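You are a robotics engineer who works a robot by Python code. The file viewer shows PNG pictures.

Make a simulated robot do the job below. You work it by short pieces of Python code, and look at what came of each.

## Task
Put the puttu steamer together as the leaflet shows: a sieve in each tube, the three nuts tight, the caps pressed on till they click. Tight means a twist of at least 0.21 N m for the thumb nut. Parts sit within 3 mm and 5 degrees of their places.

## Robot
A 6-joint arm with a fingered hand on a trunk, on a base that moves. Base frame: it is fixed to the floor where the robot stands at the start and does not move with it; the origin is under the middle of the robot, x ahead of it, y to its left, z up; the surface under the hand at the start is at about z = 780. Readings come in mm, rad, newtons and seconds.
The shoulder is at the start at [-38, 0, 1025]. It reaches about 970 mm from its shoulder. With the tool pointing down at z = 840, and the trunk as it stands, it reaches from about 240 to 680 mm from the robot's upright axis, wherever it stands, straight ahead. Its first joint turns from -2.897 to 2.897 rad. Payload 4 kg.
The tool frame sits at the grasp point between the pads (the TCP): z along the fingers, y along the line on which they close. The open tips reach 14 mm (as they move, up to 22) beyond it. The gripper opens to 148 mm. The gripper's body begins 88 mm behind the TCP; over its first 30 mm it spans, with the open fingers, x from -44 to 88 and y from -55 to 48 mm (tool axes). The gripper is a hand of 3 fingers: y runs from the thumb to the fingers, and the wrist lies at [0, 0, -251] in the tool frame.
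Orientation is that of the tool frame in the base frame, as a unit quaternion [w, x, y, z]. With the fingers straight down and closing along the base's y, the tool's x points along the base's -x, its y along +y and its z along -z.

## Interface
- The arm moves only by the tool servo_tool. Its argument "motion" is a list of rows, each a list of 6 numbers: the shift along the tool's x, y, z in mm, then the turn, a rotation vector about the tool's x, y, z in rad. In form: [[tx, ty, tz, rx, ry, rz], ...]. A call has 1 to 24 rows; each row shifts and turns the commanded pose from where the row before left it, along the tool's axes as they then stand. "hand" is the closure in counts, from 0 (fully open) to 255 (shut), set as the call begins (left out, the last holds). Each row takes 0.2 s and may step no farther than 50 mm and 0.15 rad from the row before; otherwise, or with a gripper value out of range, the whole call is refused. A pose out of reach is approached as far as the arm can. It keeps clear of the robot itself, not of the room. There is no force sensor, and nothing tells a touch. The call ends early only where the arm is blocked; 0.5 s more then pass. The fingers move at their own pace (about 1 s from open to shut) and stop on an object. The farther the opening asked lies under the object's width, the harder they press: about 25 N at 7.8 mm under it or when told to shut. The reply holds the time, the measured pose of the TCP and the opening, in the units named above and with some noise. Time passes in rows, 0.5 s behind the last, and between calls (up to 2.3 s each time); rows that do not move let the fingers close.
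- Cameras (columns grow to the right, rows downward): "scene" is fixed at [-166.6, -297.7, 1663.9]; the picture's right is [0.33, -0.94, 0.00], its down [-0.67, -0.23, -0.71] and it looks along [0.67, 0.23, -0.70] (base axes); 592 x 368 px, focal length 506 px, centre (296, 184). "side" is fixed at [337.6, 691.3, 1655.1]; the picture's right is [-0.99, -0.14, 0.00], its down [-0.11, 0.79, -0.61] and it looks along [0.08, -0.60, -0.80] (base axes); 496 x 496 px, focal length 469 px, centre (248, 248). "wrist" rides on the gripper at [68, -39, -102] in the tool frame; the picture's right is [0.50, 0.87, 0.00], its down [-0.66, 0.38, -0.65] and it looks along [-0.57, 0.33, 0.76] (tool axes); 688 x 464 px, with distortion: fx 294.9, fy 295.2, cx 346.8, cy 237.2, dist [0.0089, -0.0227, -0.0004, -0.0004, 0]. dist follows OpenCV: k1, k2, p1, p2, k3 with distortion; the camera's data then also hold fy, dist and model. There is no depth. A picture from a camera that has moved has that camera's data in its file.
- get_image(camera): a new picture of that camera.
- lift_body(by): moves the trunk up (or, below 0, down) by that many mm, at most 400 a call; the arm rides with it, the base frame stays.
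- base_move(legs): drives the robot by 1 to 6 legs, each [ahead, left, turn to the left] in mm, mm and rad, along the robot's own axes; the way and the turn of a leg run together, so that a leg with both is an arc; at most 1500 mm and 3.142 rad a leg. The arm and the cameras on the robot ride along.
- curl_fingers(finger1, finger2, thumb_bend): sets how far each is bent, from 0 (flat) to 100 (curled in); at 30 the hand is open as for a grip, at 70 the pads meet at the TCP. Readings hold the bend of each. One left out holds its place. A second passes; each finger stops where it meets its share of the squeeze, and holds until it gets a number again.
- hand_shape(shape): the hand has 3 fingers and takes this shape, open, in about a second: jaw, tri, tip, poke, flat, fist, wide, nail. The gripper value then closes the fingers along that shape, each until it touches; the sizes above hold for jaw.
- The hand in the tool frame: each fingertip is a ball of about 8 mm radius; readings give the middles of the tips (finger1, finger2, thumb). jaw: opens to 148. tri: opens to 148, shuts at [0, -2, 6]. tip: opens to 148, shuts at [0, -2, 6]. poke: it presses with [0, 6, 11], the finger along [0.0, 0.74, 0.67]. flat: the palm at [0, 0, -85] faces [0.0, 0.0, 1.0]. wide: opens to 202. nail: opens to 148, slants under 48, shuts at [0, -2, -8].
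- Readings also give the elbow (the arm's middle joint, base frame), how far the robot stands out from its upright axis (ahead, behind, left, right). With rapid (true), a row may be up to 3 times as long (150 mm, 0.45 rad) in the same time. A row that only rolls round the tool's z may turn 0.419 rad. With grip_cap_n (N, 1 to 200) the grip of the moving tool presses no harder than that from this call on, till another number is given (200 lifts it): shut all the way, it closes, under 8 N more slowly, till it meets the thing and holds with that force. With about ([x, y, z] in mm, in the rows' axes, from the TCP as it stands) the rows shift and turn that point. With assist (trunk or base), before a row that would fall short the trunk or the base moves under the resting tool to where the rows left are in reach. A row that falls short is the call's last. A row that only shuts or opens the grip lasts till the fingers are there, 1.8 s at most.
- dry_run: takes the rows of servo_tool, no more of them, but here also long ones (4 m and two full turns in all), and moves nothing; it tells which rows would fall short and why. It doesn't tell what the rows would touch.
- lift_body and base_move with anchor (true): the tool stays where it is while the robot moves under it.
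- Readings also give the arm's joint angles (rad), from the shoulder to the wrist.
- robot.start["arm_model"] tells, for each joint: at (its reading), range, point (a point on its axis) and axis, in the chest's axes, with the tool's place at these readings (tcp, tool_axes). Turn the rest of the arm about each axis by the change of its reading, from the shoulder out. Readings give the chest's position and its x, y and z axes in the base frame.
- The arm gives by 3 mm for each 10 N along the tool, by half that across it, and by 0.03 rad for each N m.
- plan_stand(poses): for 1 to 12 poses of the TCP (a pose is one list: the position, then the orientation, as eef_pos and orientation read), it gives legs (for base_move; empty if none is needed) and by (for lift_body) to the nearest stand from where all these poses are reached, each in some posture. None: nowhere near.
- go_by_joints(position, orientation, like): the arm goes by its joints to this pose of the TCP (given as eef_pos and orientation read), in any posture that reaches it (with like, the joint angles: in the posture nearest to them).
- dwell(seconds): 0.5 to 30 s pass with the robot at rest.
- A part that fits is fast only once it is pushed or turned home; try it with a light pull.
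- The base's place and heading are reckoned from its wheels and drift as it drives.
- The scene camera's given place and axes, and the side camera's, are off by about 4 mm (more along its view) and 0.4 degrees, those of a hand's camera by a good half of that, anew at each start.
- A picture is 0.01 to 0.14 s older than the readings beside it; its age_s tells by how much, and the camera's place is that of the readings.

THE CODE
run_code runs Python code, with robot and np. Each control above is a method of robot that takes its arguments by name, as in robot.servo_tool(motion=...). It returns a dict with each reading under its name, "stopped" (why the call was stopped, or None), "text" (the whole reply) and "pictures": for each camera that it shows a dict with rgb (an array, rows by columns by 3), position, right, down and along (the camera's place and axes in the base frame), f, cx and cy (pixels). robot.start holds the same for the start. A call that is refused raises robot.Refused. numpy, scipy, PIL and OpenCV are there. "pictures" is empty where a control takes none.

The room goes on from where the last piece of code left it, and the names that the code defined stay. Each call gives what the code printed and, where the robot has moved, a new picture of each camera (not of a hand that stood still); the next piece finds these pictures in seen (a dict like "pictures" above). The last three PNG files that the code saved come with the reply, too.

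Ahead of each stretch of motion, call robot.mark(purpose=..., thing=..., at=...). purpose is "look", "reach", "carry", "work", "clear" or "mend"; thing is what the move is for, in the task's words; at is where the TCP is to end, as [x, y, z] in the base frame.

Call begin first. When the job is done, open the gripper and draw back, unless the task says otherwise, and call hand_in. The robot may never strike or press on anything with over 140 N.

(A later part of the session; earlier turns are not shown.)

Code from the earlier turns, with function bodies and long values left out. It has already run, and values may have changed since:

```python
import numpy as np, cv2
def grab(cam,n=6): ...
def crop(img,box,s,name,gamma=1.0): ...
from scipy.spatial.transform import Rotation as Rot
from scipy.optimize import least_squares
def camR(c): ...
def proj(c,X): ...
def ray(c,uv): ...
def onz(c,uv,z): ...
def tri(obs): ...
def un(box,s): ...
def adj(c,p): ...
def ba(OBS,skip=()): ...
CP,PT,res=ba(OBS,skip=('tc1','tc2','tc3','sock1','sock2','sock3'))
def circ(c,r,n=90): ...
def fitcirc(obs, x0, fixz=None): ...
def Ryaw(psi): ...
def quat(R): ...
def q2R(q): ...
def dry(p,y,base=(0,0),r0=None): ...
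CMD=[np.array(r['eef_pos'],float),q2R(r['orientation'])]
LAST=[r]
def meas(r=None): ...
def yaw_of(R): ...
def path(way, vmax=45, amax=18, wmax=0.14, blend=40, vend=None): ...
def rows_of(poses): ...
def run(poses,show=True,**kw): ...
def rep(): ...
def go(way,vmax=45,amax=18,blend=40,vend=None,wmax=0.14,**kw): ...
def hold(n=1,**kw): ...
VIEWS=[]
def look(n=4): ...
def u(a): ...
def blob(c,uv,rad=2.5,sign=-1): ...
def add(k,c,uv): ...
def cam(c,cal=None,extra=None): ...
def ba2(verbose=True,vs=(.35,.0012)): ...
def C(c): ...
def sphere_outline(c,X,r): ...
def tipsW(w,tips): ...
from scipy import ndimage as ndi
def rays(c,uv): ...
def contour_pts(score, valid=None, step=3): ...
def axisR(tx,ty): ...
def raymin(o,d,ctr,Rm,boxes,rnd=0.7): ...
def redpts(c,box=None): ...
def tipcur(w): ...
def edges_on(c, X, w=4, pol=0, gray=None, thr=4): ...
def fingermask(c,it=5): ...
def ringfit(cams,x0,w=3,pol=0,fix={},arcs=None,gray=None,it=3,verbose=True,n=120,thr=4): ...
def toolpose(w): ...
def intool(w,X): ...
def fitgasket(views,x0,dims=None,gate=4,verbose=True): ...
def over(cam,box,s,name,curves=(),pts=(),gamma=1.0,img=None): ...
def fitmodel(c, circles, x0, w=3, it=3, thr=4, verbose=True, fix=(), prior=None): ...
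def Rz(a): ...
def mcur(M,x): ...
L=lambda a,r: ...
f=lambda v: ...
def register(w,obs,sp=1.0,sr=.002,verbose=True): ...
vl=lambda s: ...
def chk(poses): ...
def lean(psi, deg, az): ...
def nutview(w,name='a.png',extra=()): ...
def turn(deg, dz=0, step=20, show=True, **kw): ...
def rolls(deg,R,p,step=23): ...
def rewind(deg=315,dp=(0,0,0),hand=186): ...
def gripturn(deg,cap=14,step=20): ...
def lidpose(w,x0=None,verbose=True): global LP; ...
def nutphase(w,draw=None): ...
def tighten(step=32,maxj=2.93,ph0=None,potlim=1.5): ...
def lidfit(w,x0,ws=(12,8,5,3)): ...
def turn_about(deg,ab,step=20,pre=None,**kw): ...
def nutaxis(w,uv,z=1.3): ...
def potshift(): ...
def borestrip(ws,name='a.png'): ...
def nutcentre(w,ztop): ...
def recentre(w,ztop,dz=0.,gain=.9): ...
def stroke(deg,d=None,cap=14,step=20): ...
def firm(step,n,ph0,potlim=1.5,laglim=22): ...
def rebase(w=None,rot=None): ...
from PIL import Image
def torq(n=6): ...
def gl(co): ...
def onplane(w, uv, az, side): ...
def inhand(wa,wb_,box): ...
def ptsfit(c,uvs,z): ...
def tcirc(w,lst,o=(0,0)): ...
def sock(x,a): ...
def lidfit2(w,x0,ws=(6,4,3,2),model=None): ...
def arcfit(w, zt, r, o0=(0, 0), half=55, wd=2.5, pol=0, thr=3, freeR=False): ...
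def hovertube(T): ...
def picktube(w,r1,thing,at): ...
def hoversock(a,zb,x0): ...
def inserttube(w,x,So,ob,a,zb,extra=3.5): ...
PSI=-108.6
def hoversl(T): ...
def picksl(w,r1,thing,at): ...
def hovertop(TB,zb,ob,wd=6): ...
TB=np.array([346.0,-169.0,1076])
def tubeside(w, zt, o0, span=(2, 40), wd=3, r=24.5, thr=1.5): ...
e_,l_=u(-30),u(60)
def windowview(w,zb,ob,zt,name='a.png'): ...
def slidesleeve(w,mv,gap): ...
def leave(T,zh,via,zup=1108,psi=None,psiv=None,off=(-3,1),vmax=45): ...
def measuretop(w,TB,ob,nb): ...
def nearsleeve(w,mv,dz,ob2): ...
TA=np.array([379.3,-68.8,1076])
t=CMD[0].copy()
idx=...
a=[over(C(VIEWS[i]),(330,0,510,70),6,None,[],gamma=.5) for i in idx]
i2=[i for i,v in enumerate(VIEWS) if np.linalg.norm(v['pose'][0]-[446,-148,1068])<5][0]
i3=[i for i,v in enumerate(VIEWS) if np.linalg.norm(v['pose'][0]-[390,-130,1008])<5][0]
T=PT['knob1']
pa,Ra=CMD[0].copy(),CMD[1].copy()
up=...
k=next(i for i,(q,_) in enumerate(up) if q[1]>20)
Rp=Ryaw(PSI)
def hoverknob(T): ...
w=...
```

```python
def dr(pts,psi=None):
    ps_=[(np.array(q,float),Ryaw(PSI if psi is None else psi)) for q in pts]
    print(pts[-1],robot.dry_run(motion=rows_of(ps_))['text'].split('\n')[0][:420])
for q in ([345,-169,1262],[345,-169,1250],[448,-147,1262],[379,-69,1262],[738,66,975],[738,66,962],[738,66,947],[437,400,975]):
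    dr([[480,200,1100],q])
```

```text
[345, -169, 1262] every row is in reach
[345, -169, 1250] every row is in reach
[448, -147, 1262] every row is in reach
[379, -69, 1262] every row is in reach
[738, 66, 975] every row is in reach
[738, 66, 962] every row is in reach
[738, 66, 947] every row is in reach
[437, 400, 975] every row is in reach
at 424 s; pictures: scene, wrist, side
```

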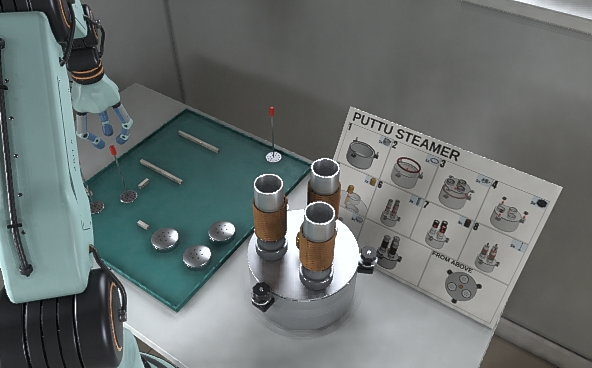

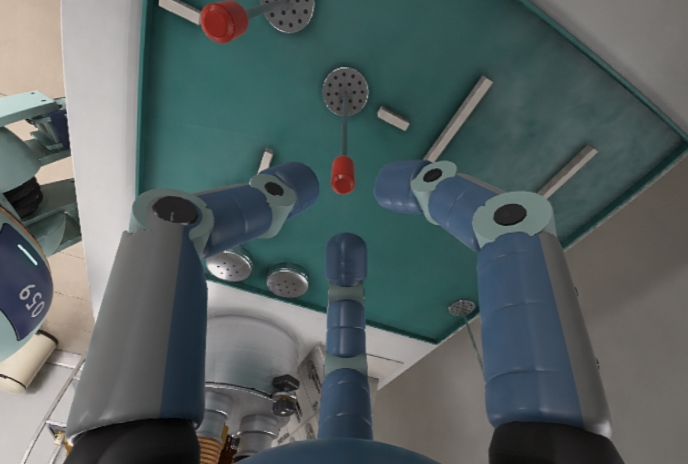

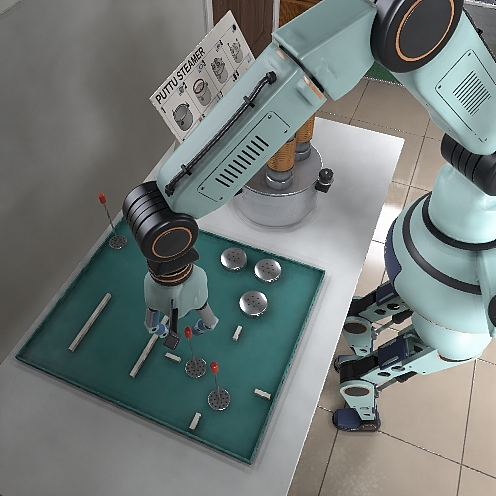

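```python
def knobfit(w,ztop_tool,draw=True):
    # silhouette of the red knob -> its top centre in the tool frame, at a given depth of the top
    c=C(w);p,R=toolpose(w);im=c['rgb'];red=(im[...,0]-im[...,1])/(im[...,0]+im[...,1]+10)
    m=red>.17;m[:120]=0;m[260:]=0;m[:,:315]=0;m[:,380:]=0
    lab,n=ndi.label(m);m=lab==1+np.argmax(ndi.sum(m,lab,range(1,n+1)))
    ys,xs=np.nonzero(m);vb=ys.max()
    g=(im[...,0]-im[...,1]).astype(float)
    def cross(v,hi):
        i=np.nonzero(v>hi)[0];a,b=i[0],i[-1]
        return a-(v[a]-hi)/(v[a]-v[a-1]),b+(v[b]-hi)/(v[b]-v[b+1])
    xc=int(round(xs[ys>vb-20].mean()));hi=lambda v:(np.percentile(v,90)+v.min())/2
    col=g[ys.min()-6:vb+7,xc-1:xc+2].mean(1);v1=cross(col,hi(col))[1]+ys.min()-6
    row=g[vb-14:vb-9,xc-20:xc+21].mean(0);a,b=cross(row,hi(row));uc=(a+b)/2+xc-20
    O=(c['position']-p)@R
    def at(uv,z):
        dv=ray(c,np.array(uv))@R;return (O+dv*(z-O[2])/dv[2])[:2]
    far=at((uc,v1),ztop_tool+.5);mid=at((uc,vb-11.5),ztop_tool+1.5)
    o=l_*(mid@l_)+e_*(far@e_+5.3)
    print('knob in tool',o,'width px %.1f'%(b-a))
    if draw:over(c,(290,50,405,245),5.5,'a.png',tcirc(w,[(ztop_tool+.5,5.3),(ztop_tool+2,6),(ztop_tool+21,6),(ztop_tool+154.5,20.5)],o),gamma=.7)
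    return o
zof=lambda w:(toolpose(w)[0][2]+w['pose'][0][2])/2
o=knobfit(w,zof(w)-947.7,False);R=toolpose(w)[1]
t=CMD[0]+R@np.r_[o,0];t[2]=946.8
go([(t+[0,0,14],None),(t,None)],vmax=14,amax=8,blend=6)
w=look(4);o=knobfit(w,zof(w)-947.7);print(zof(w))
```

```text
knob in tool [-0.94 -1.23] width px 23.9
t 425.5 pos [493.8 343.  945.5] err [ 3.78 -0.33 -1.3 ] rot err deg [-0.13  0.19 -0.36] yaw -109.0 w 28.0 tips [[19.0, 10.4, 5.7], [-19.4, 11.1, 6.0], [0.1, -21.6, 5.5]] j [-0.574, 0.599, 0.0, 1.602, -0.089, 0.843, 0.962]
knob in tool [ 0.75 -1.26] width px 27.3
945.5396183861166
at 425 s; pictures: scene, wrist, side, a.png
```

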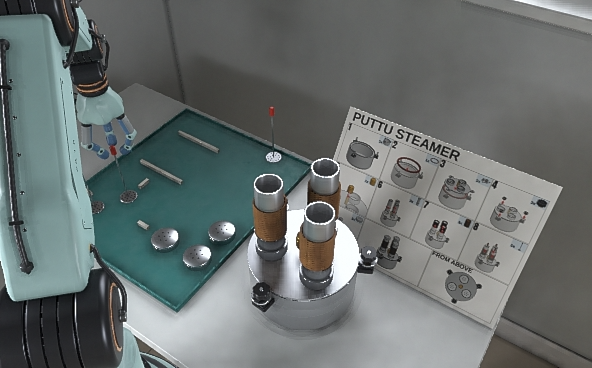

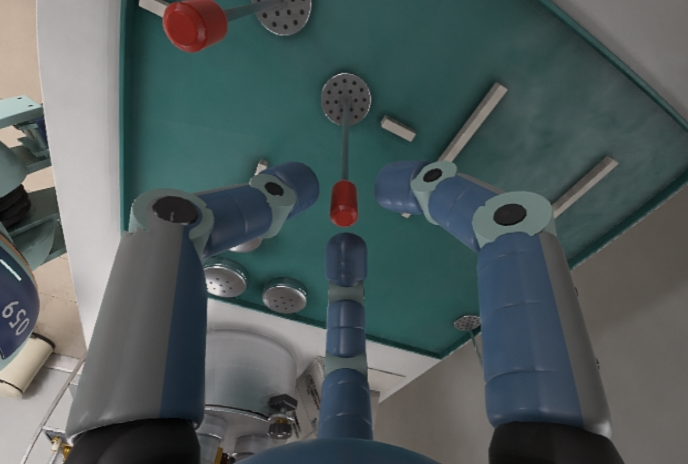

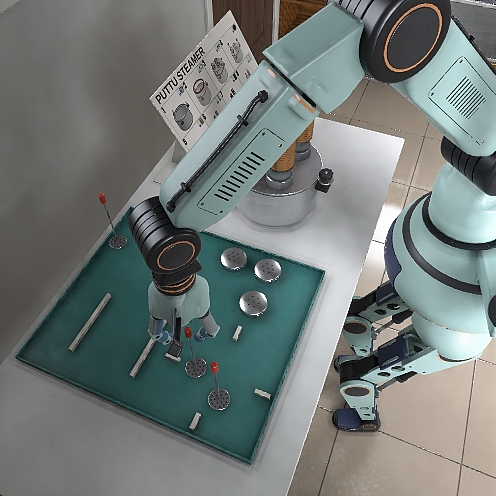

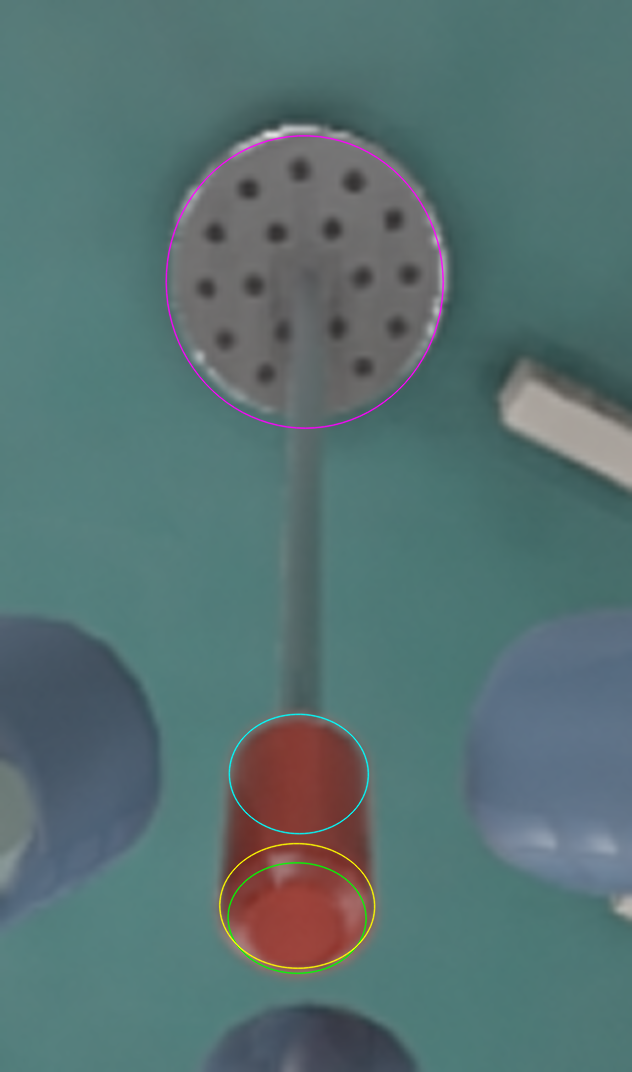

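```python
def discfit(w,zd,o0=(0,0),wd=6):
    c=C(w);p,R=toolpose(w);o=np.array(o0,float);a=np.radians(np.linspace(-175,115,90))
    for k in range(4):
        X=p+np.c_[o[0]+20.6*np.cos(a),o[1]+20.6*np.sin(a),0*a+zd]@R.T
        uv,ok=edges_on(c,X,[wd,3,1.5,1.5][k],0,None,2)
        D=rays(c,uv[ok])@R;O=(c['position']-p)@R;Y=(O+D*((zd-O[2])/D[:,2])[:,None])[:,:2]
        q=least_squares(lambda v:np.linalg.norm(Y-v,axis=1)-20.6,o,loss='cauchy',f_scale=.4);o=q.x
    print('disc in tool',o,'lat %.2f rad %.2f'%(o@l_,o@e_),'n',ok.sum(),'med %.2f'%np.median(np.abs(q.fun)));return o
def picksieve(w,o,thing,at,lift=(0,0,22)):
    R=toolpose(w)[1];t=CMD[0]+R@np.r_[o,0];t[2]=CMD[0][2]
    if np.linalg.norm(o)>.6:run([(t,CMD[1])],show=False)
    hold(1,hand=255,grip_cap_n=5)
    w0=look(4);zd=(zof(w0)+zof(w))/2-793.2;o0=discfit(w0,zd)
    if LAST[0]['grip_width']<5 or LAST[0]['grip_width']>14:print('odd width');return w0,w0,zd,o0
    robot.mark(purpose='carry',thing=thing,at=at)
    go([(CMD[0]+lift,None)],vmax=10,amax=6,vend=8)
    w=look(4);od=discfit(w,zd,o0)
    over(C(w),(280,50,415,255),5,'a.png',tcirc(w,[(zd,20.6)],od)+tcirc(w,[(zd-154,5.3),(zd,20.6)]),gamma=.7)
    over(C(w0),(280,50,415,255),5,'b.png',tcirc(w0,[(zd,20.6)],o0)+tcirc(w0,[(zd-154,5.3),(zd,20.6)]),gamma=.7)
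    return w0,w,zd,od
w0,w,zd,od=picksieve(w,o*.9,'first sieve',[345,-169,1090])
```

```text
t 427.3 pos [493.2 342.7 945.4] err [ 4.03 -1.64 -1.4 ] rot err deg [-0.13  0.19 -0.36] yaw -109.0 w 7.8 tips [[11.4, 5.9, 6.1], [-9.6, 5.7, 6.7], [0.1, -11.2, 6.0]] j [-0.576, 0.599, 0.0, 1.6, -0.089, 0.843, 0.963]
disc in tool [1.83 1.47] lat 2.19 rad 0.85 n 90 med 0.08
t 428.2 pos [492.2 342.9 967.9] err [ 3.03 -1.44 -0.9 ] rot err deg [-0.13  0.19 -0.36] yaw -109.0 w 8.2 tips [[11.4, 5.9, 6.1], [-9.6, 5.7, 6.7], [0.1, -11.2, 6.0]] j [-0.579, 0.562, 0.0, 1.593, -0.086, 0.887, 0.962]
disc in tool [1.96 0.28] lat 1.22 rad 1.56 n 90 med 0.11
at 428 s; pictures: scene, wrist, side, a.png, b.png
```

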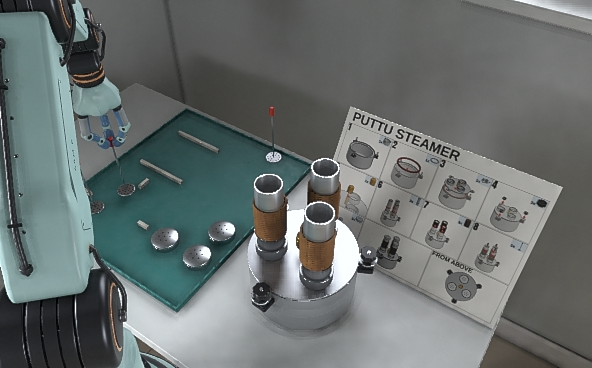

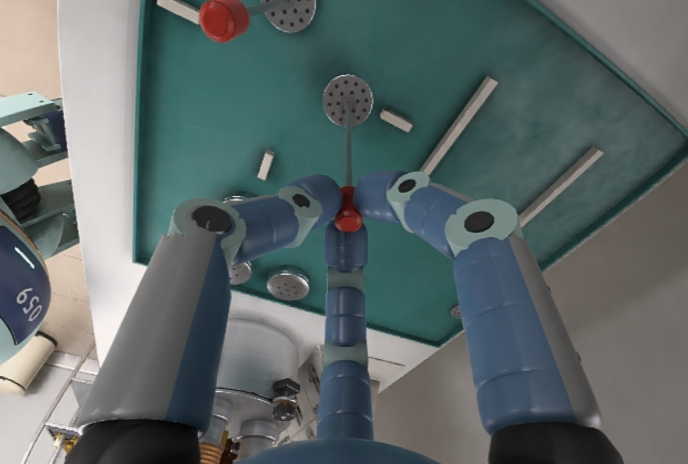

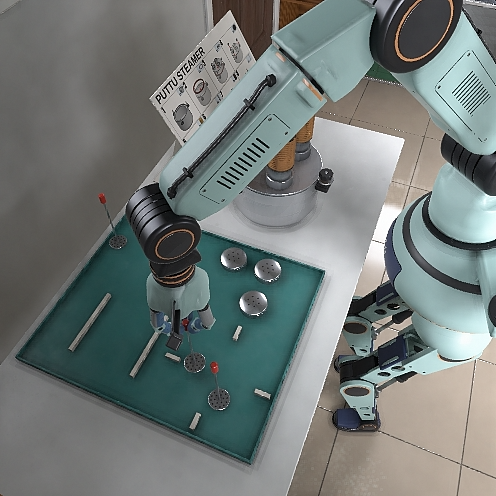

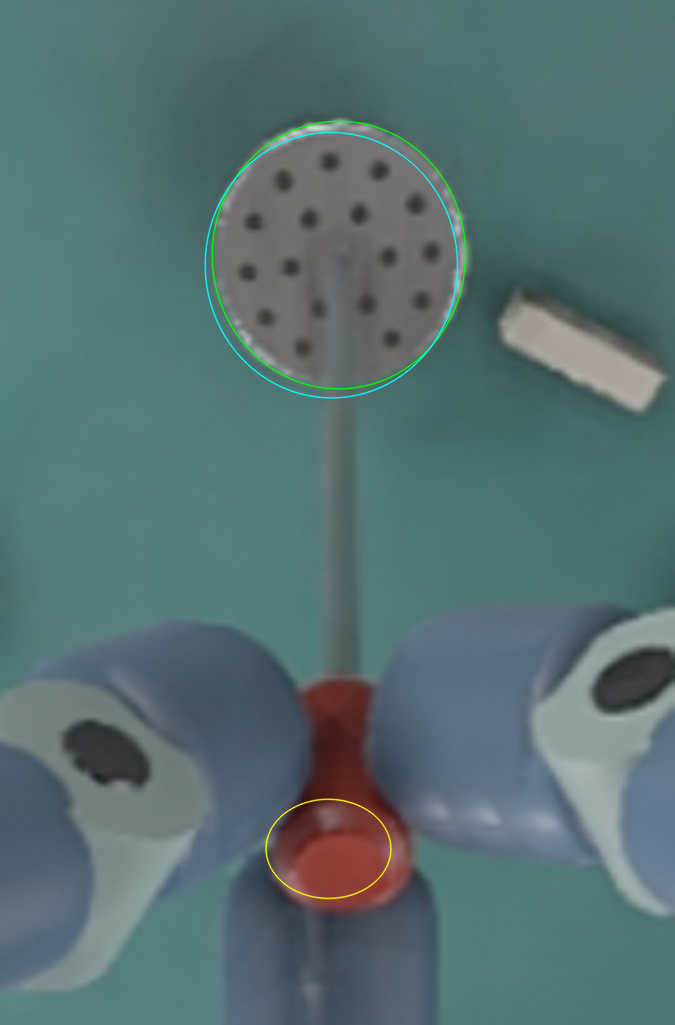

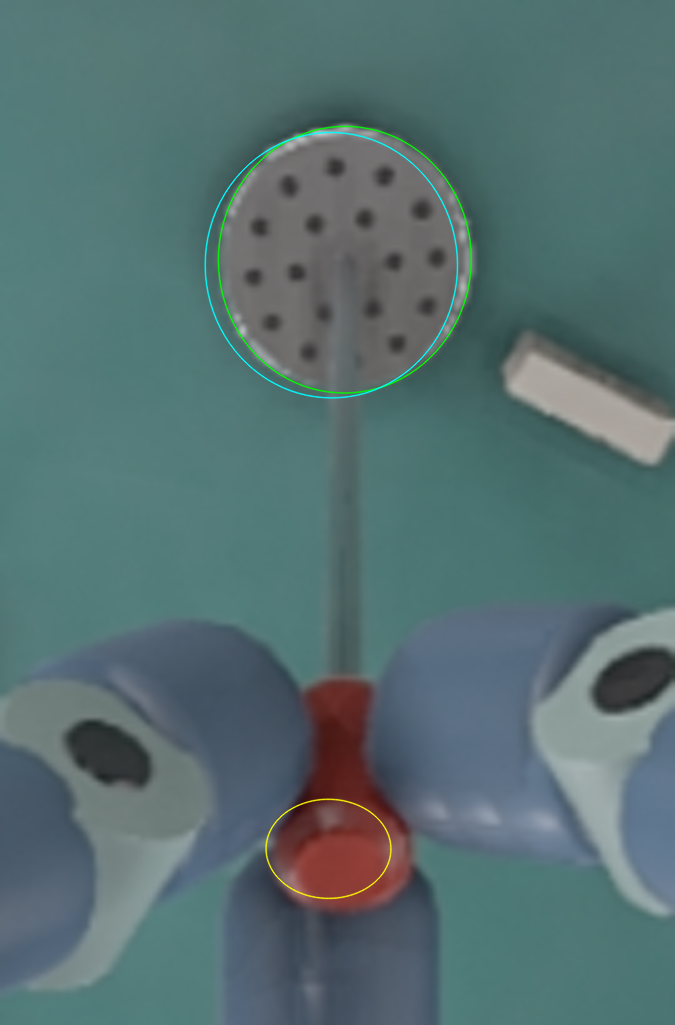

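```python
def hoversieve(TB,zd,od):
    w=look(5);c=C(w);p,R=toolpose(w);od=discfit(w,zd,od,wd=2)
    zt=zof(w)-1076.5
    over(c,(300,50,395,145),10,'a.png',tcirc(w,[(zd,20.6)],od)+tcirc(w,[(zt,24.4),(zt,22)],od),gamma=.8)
    print('zt',zt,p);return w,od,zt
pa=CMD[0].copy()
way=[(np.r_[pa[:2]+[-4,-12],1040],None),(np.r_[410,45,1252],None),(np.r_[TB[:2]+[-3.5,.5],1243],None)]
ps=path(way,blend=70,vmax=42,amax=9);print(len(ps),np.array([q for q,_ in ps])[-12:])
if chk(ps):
    run(ps);w,od,zt=hoversieve(TB,zd,od)
```

```text
20 [[ 440.59  161.93 1165.73]
 [ 431.95  128.91 1190.09]
 [ 423.3    95.88 1214.39]
 [ 413.92   61.55 1233.85]
 [ 403.33   25.16 1245.51]
 [ 391.55  -13.32 1249.37]
 [ 378.95  -53.22 1247.86]
 [ 366.32  -93.17 1246.18]
 [ 356.3  -124.84 1244.84]
 [ 349.   -147.95 1243.87]
 [ 344.39 -162.51 1243.25]
 [ 342.5  -168.5  1243.  ]]
every row is in reach
t 432.6 pos [ 344.4 -169.6 1240.9] err [ 1.9 -1.1 -2.1] rot err deg [-0.07  0.09 -0.36] yaw -109.0 w 8.2 tips [[11.4, 5.9, 6.1], [-9.6, 5.7, 6.7], [0.1, -11.2, 6.0]] j [0.672, -0.103, 0.0, 1.738, 0.075, 1.412, -0.349]
disc in tool [ 1.94 -0.63] lat 0.43 rad 1.99 n 90 med 0.15
zt 165.1145532608216 [ 345.32 -169.05 1242.33]
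at 433 s; pictures: scene, wrist, side, a.png
```

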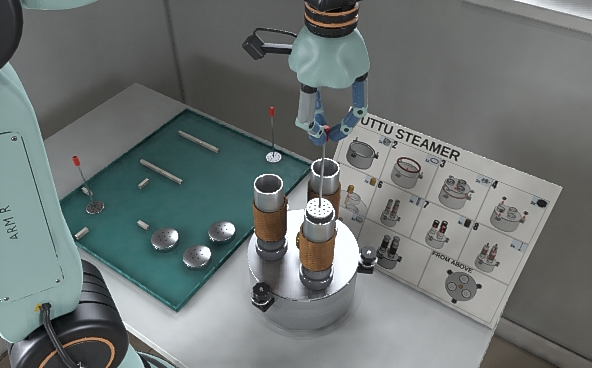

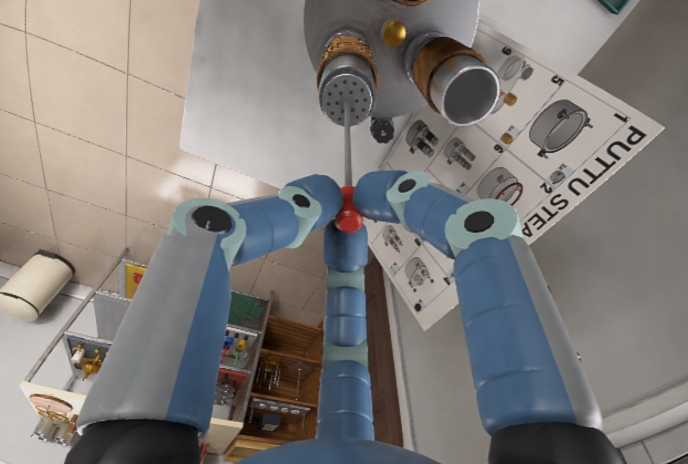

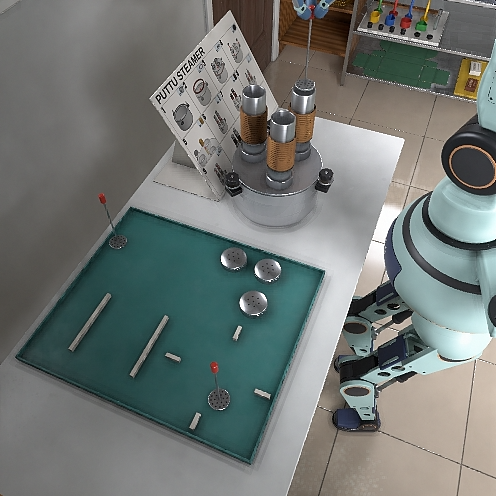

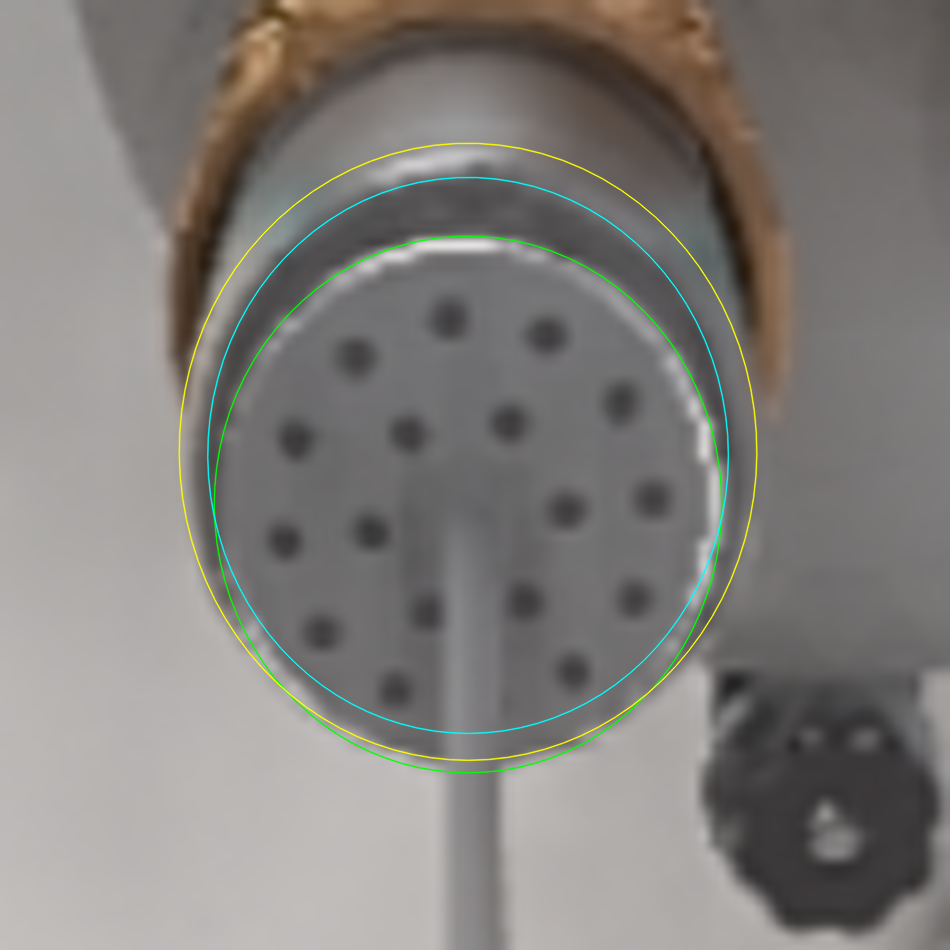

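```python
def insertsieve(w,mv,od,zd,zt):
    R=toolpose(w)[1];t=CMD[0]+R@np.r_[mv,0];t[2]=CMD[0][2];gap=zt-zd-2;ez=zof(w)-CMD[0][2]
    run([(t+[0,0,-z_],CMD[1]) for z_ in (3,gap-2,gap+2,gap+7,gap+13)])
    w1=look(4);o1=discfit(w1,zd,od,wd=3);sh=inhand(w,w1,(330,200,366,238));print(sh)
    over(C(w1),(300,50,395,145),7,'a.png',tcirc(w1,[(zd,20.6)],o1)+tcirc(w1,[(zof(w1)-1076.5,24.4)],o1),gamma=.8)
    if np.abs(sh).max()<1.5 and np.abs(o1-od).max()<2.5:
        t2=t+R@np.r_[od*.7,0];t2[2]=1089.3+1.
        go([(t2,None)],vmax=24,amax=7)
        w1=look(4);print(zof(w1),inhand(w,w1,(335,205,362,235)))
        over(C(w1),(280,130,415,270),6,'b.png',tcirc(w1,[(zof(w1)-1076.5,24.4),(zof(w1)-1076.5,22)]),gamma=.8)
    return w1
w=insertsieve(w,.4*l_-.4*e_,od,zd,zt)
```

```text
t 433.9 pos [ 346.2 -169.3 1219. ] err [ 3.23 -0.48  0.07] rot err deg [-0.13  0.19 -0.36] yaw -109.0 w 8.2 tips [[11.4, 5.9, 6.1], [-9.6, 5.7, 6.7], [0.1, -11.2, 6.0]] j [0.665, -0.096, 0.0, 1.799, 0.075, 1.342, -0.347]
disc in tool [ 1.75 -2.1 ] lat -0.95 rad 2.57 n 89 med 0.50
[-0.02 -0.03]
t 436.0 pos [ 345.2 -168.4 1089. ] err [ 2.2  -1.01 -1.3 ] rot err deg [-0.13  0.19 -0.36] yaw -109.0 w 8.7 tips [[11.4, 5.9, 6.1], [-9.6, 5.7, 6.7], [-0.2, -10.8, 5.2]] j [0.635, 0.007, 0.0, 2.072, 0.086, 0.969, -0.349]
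1088.8239908032776 [0.45 0.3 ]
at 436 s; pictures: scene, wrist, side, a.png, b.png
```

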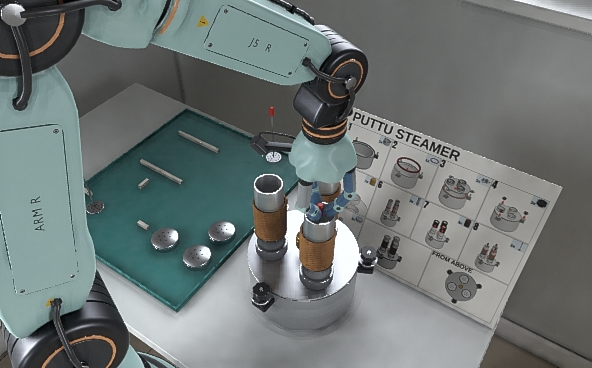

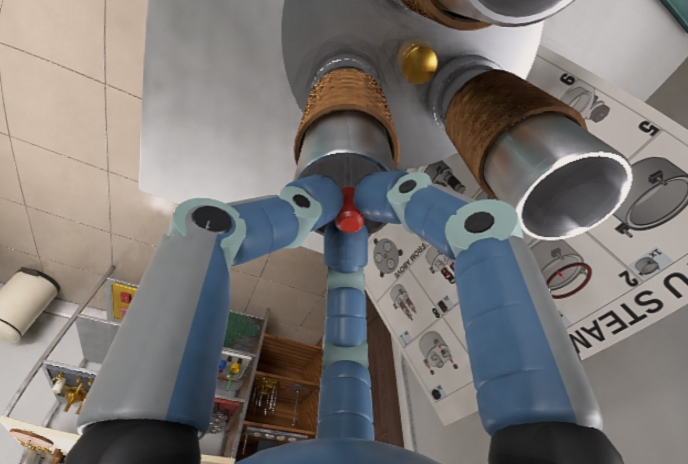

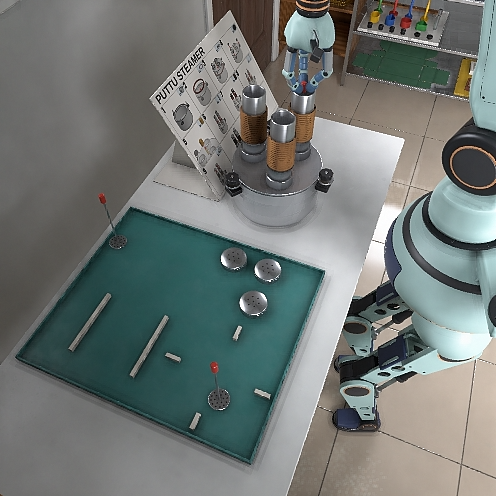

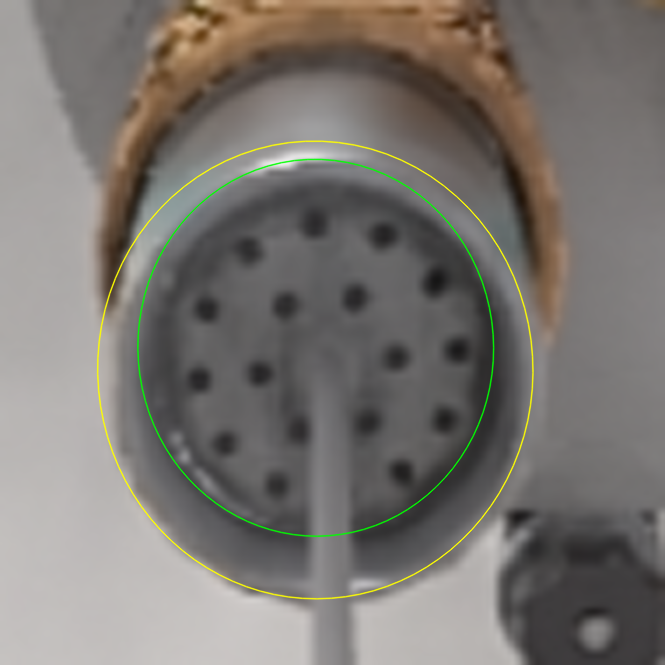

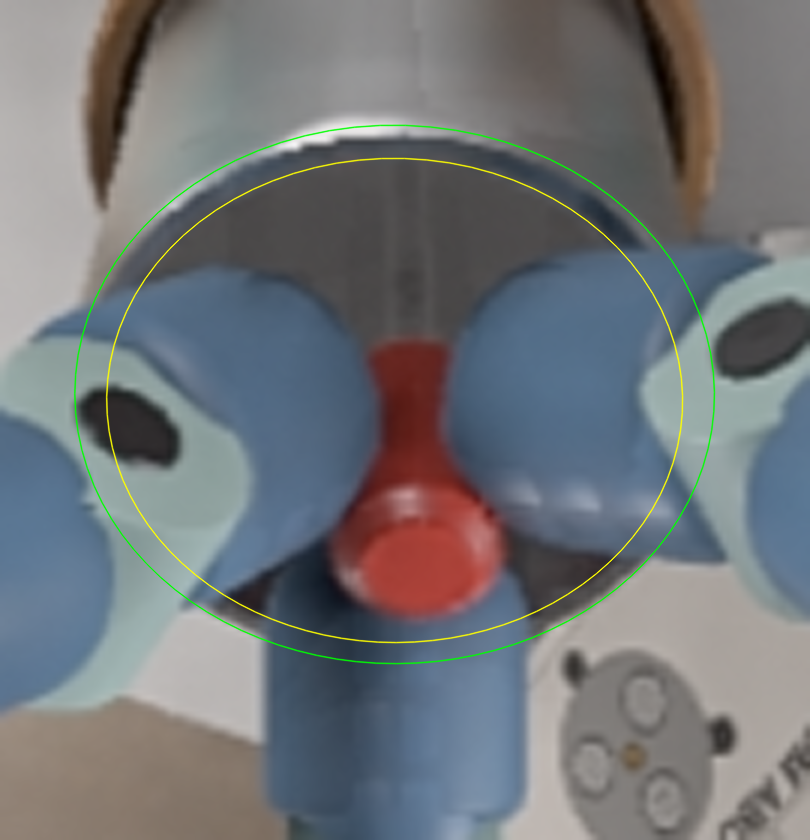

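```python
def tosieve(T,via,zh=975,off=(-3,.5),zv=1112):
    pa,Ra=CMD[0].copy(),CMD[1].copy()
    return path([(np.r_[pa[:2],1122],Ra),(np.r_[via,zv],Ra),(np.r_[T[:2]+off,zh+(38 if zh>970 else 30)],Ra),(np.r_[T[:2]+off,zh],Ra)],blend=20)
T=PT['knob2'];ps=tosieve(T,(385,40));print(len(ps))
if chk(ps):
    robot.mark(purpose='clear',thing='first sieve',at=[345,-169,1120])
    hold(1,hand=224)
    robot.mark(purpose='reach',thing='second sieve',at=[438,400,946])
    run(ps[:2],show=False);run(ps[2:],hand=206)
    w=look(5);o=knobfit(w,zof(w)-947.7)
    s=grab('scene',6);s['name']='scene';d=grab('side',6);d['name']='side'
    over(C(s),(240,145,360,265),7,'b.png',[]);over(C(d),(230,70,330,170),7,'c.png',[])
```

```text
17
every row is in reach
t 437.1 pos [ 345.1 -168.4 1089.4] err [ 2.1  -1.01 -0.9 ] rot err deg [-0.13  0.19 -0.36] yaw -109.0 w 17.0 tips [[14.6, 8.9, 5.7], [-14.3, 7.0, 5.8], [-0.1, -16.0, 6.0]] j [0.635, 0.007, 0.0, 2.07, 0.086, 0.969, -0.349]
t 441.4 pos [438.7 399.  974. ] err [ 3.81 -1.15 -1.  ] rot err deg [-0.29  0.21 -0.36] yaw -109.0 w 29.2 tips [[18.2, 11.5, 5.2], [-19.0, 10.6, 5.7], [0.3, -21.8, 6.3]] j [-0.723, 0.541, 0.0, 1.63, -0.105, 0.885, 1.117]
knob in tool [-0.29 -1.42] width px 24.0
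at 441 s; pictures: scene, wrist, side, a.png, b.png, c.png
```

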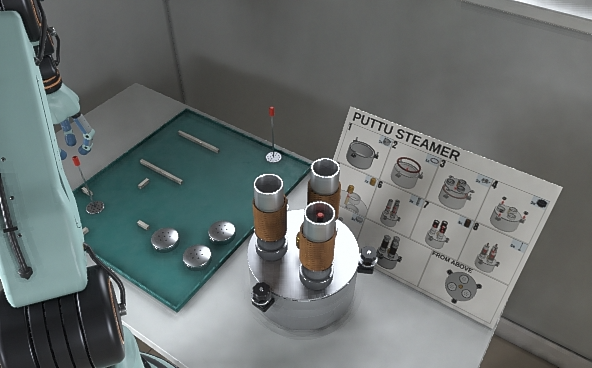

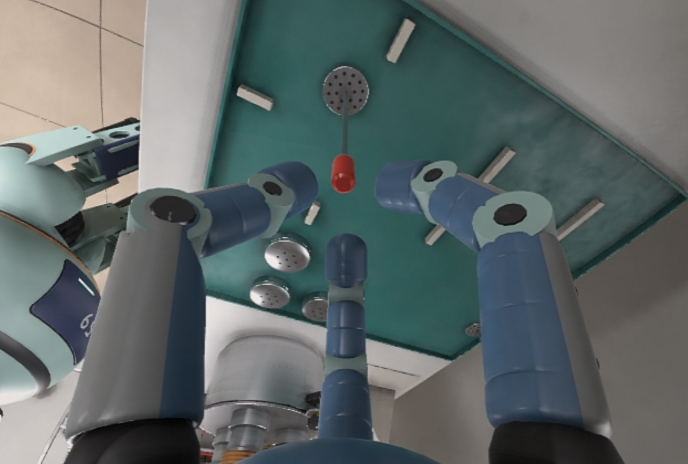

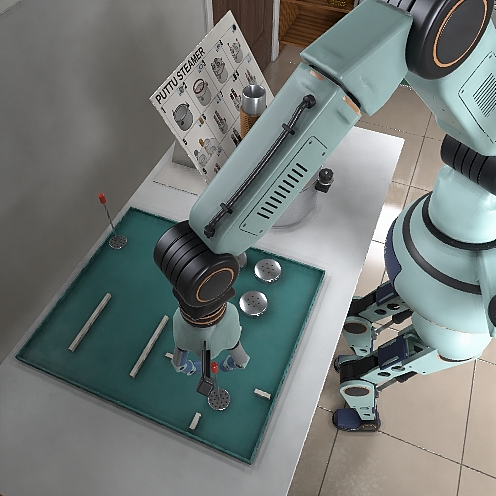

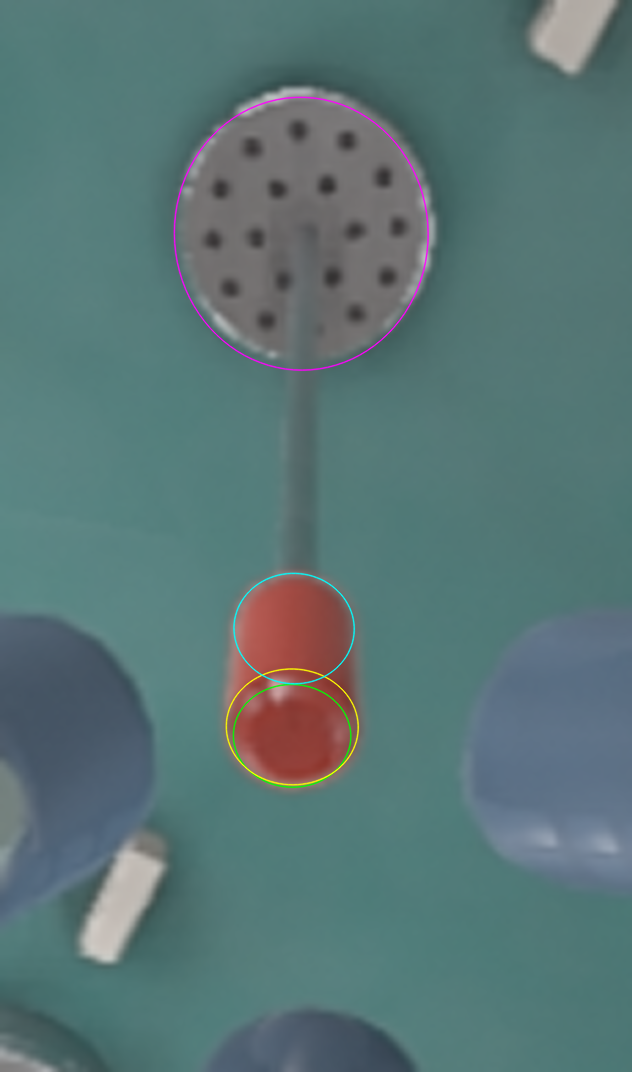

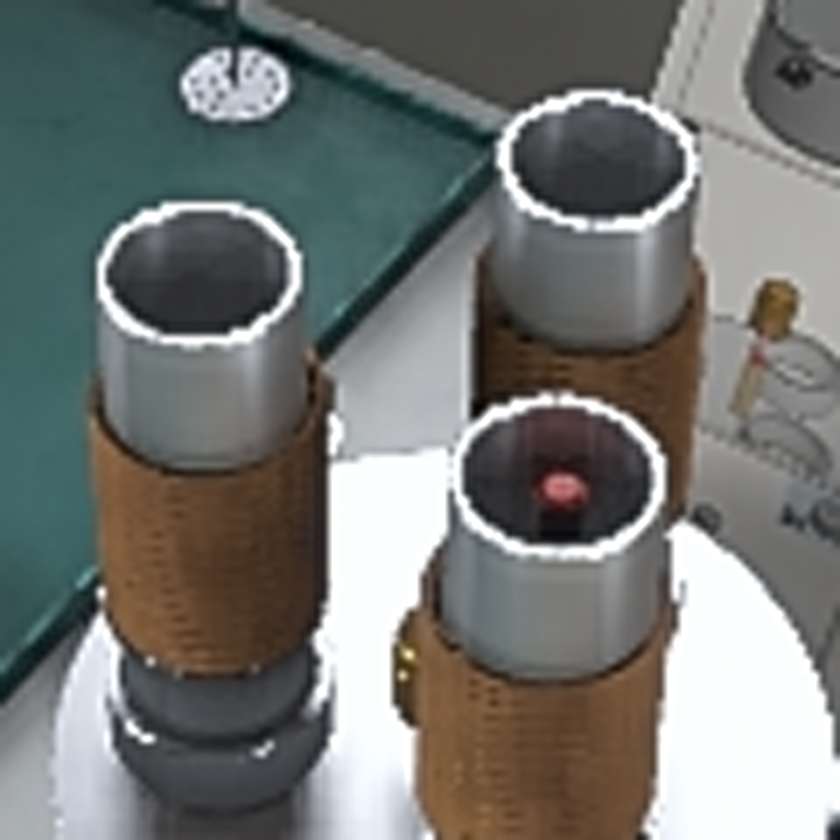

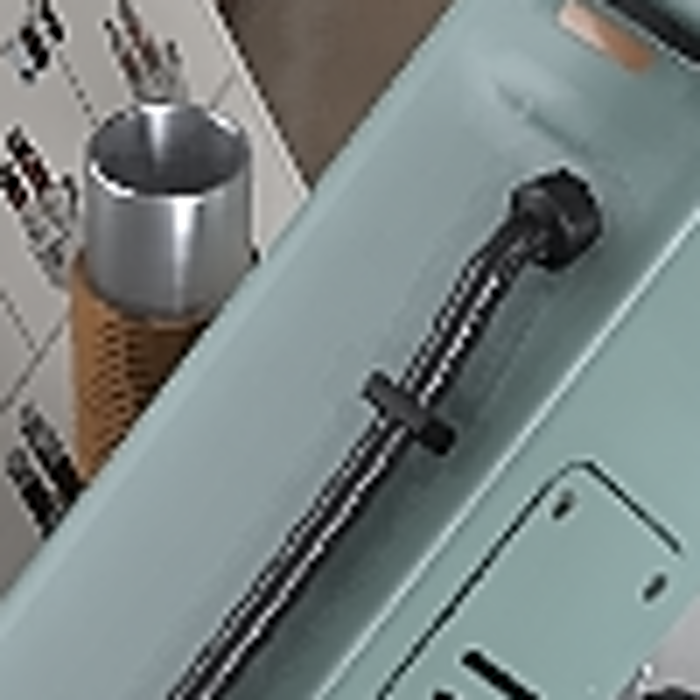

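```python
def downknob(w,o):
    R=toolpose(w)[1];t=CMD[0]+R@np.r_[o-.6*l_,0];t[2]=946.8
    go([(t+[0,0,14],None),(t,None)],vmax=14,amax=8,blend=6)
    w=look(4);o=knobfit(w,zof(w)-947.7,False)-.6*l_;print(zof(w),o);return w,o
w,o=downknob(w,o)
if np.linalg.norm(o)<3:
    w0,w,zd,od=picksieve(w,o*.7 if np.linalg.norm(o)>1 else o*0,'second sieve',[379,-69,1090])
```

```text
t 442.6 pos [435.2 398.1 945.9] err [ 2.34 -2.12 -0.9 ] rot err deg [-0.13  0.19 -0.36] yaw -109.0 w 29.2 tips [[18.2, 11.5, 5.2], [-19.0, 10.6, 5.7], [0.3, -21.8, 6.3]] j [-0.723, 0.581, 0.0, 1.66, -0.11, 0.815, 1.127]
knob in tool [0.38 2.14] width px 27.2
945.7460164777615 [0.08 1.62]
t 444.5 pos [436.2 398.6 946. ] err [ 2.24 -1.3  -0.8 ] rot err deg [-0.13  0.19 -0.36] yaw -109.0 w 8.2 tips [[9.8, 5.7, 6.5], [-11.1, 6.0, 4.2], [0.1, -10.8, 6.0]] j [-0.723, 0.581, 0.0, 1.655, -0.11, 0.819, 1.126]
disc in tool [-2.88  1.71] lat 0.04 rad -3.35 n 90 med 0.08
t 445.5 pos [437.4 399.  967.4] err [ 3.44 -0.9  -1.4 ] rot err deg [-0.07  0.09 -0.36] yaw -109.0 w 8.2 tips [[9.8, 5.7, 6.5], [-11.1, 6.0, 4.2], [0.1, -10.8, 6.0]] j [-0.726, 0.546, 0.0, 1.641, -0.105, 0.866, 1.122]
disc in tool [-1.08  2.97] lat 2.03 rad -2.41 n 90 med 0.14
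at 446 s; pictures: scene, wrist, side, a.png, b.png
```

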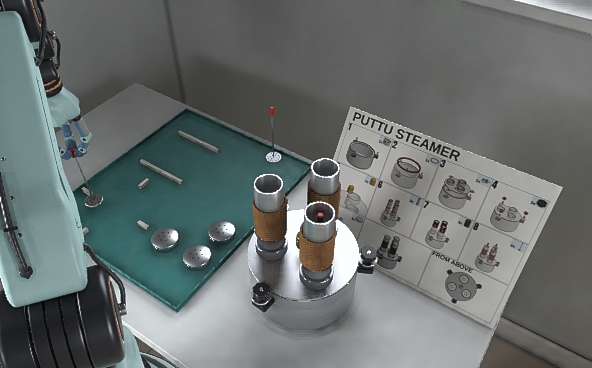

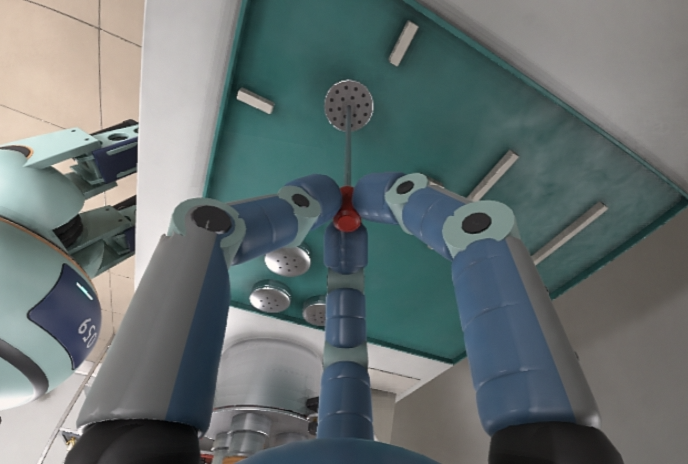

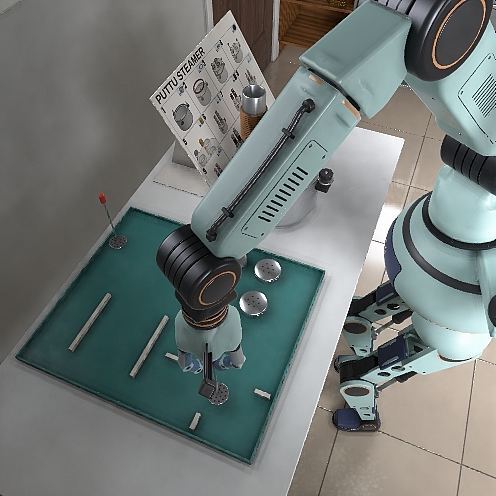

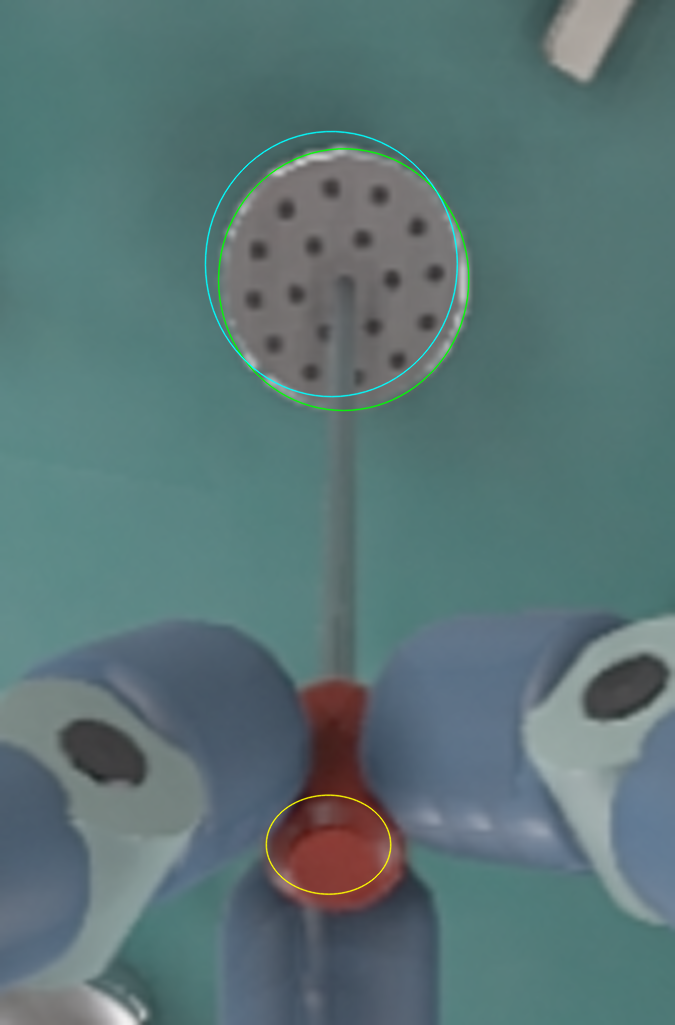

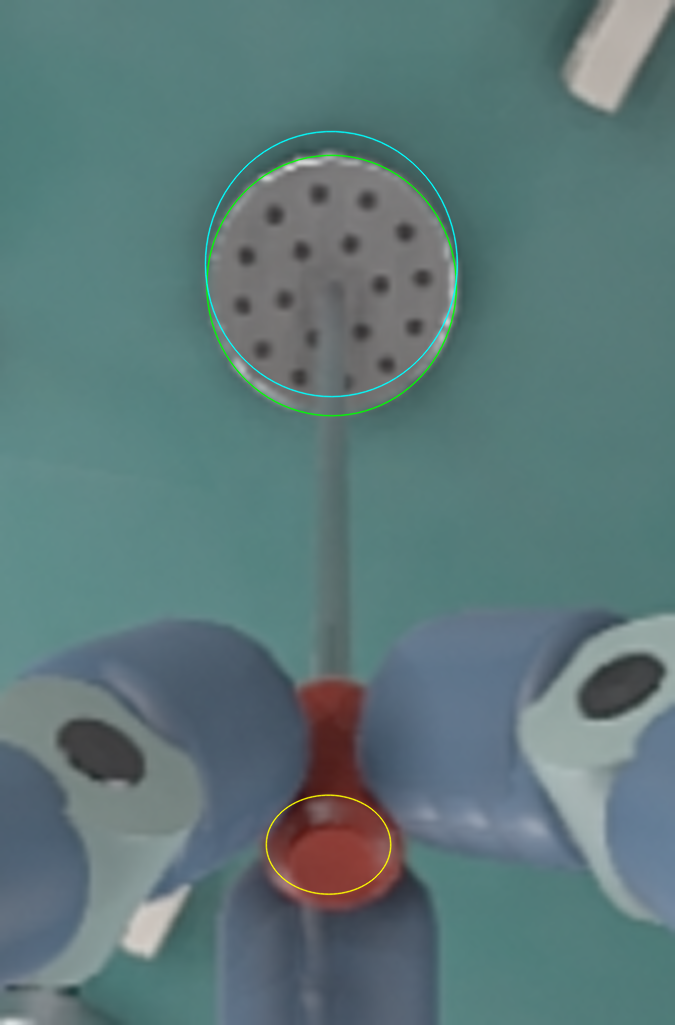

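```python
R=CMD[1];tA=np.r_[375.6,-68.8,0]+R@np.r_[.8,.37,0]-R@np.r_[od,0];pa=CMD[0].copy()
way=[(np.r_[pa[:2]+[-2,-12],1040],None),(np.r_[392,75,1250],None),(np.r_[tA[:2],1243],None)]
ps=path(way,blend=70,vmax=42,amax=9);print(len(ps),np.array([q for q,_ in ps])[-8:])
if chk(ps):
    run(ps);w,od,zt=hoversieve(TA,zd,od)
```

```text
19 [[ 397.66  119.3  1219.6 ]
 [ 393.18   84.39 1235.6 ]
 [ 388.45   47.59 1244.63]
 [ 383.45    8.88 1246.7 ]
 [ 379.37  -22.68 1245.16]
 [ 376.39  -45.72 1244.02]
 [ 374.51  -60.22 1243.3 ]
 [ 373.74  -66.19 1243.  ]]
every row is in reach
t 449.8 pos [ 374.8  -66.  1241.7] err [ 1.06  0.19 -1.3 ] rot err deg [-0.07  0.09 -0.36] yaw -109.0 w 8.6 tips [[9.8, 5.7, 6.5], [-10.1, 6.0, 6.5], [-0.5, -11.1, 4.9]] j [0.356, -0.164, 0.0, 1.789, 0.042, 1.405, -0.028]
disc in tool [-1.36  0.79] lat 0.01 rad -1.57 n 90 med 0.16
zt 165.39757281358106 [ 376.14  -65.3  1242.1 ]
at 450 s; pictures: scene, wrist, side, a.png
```

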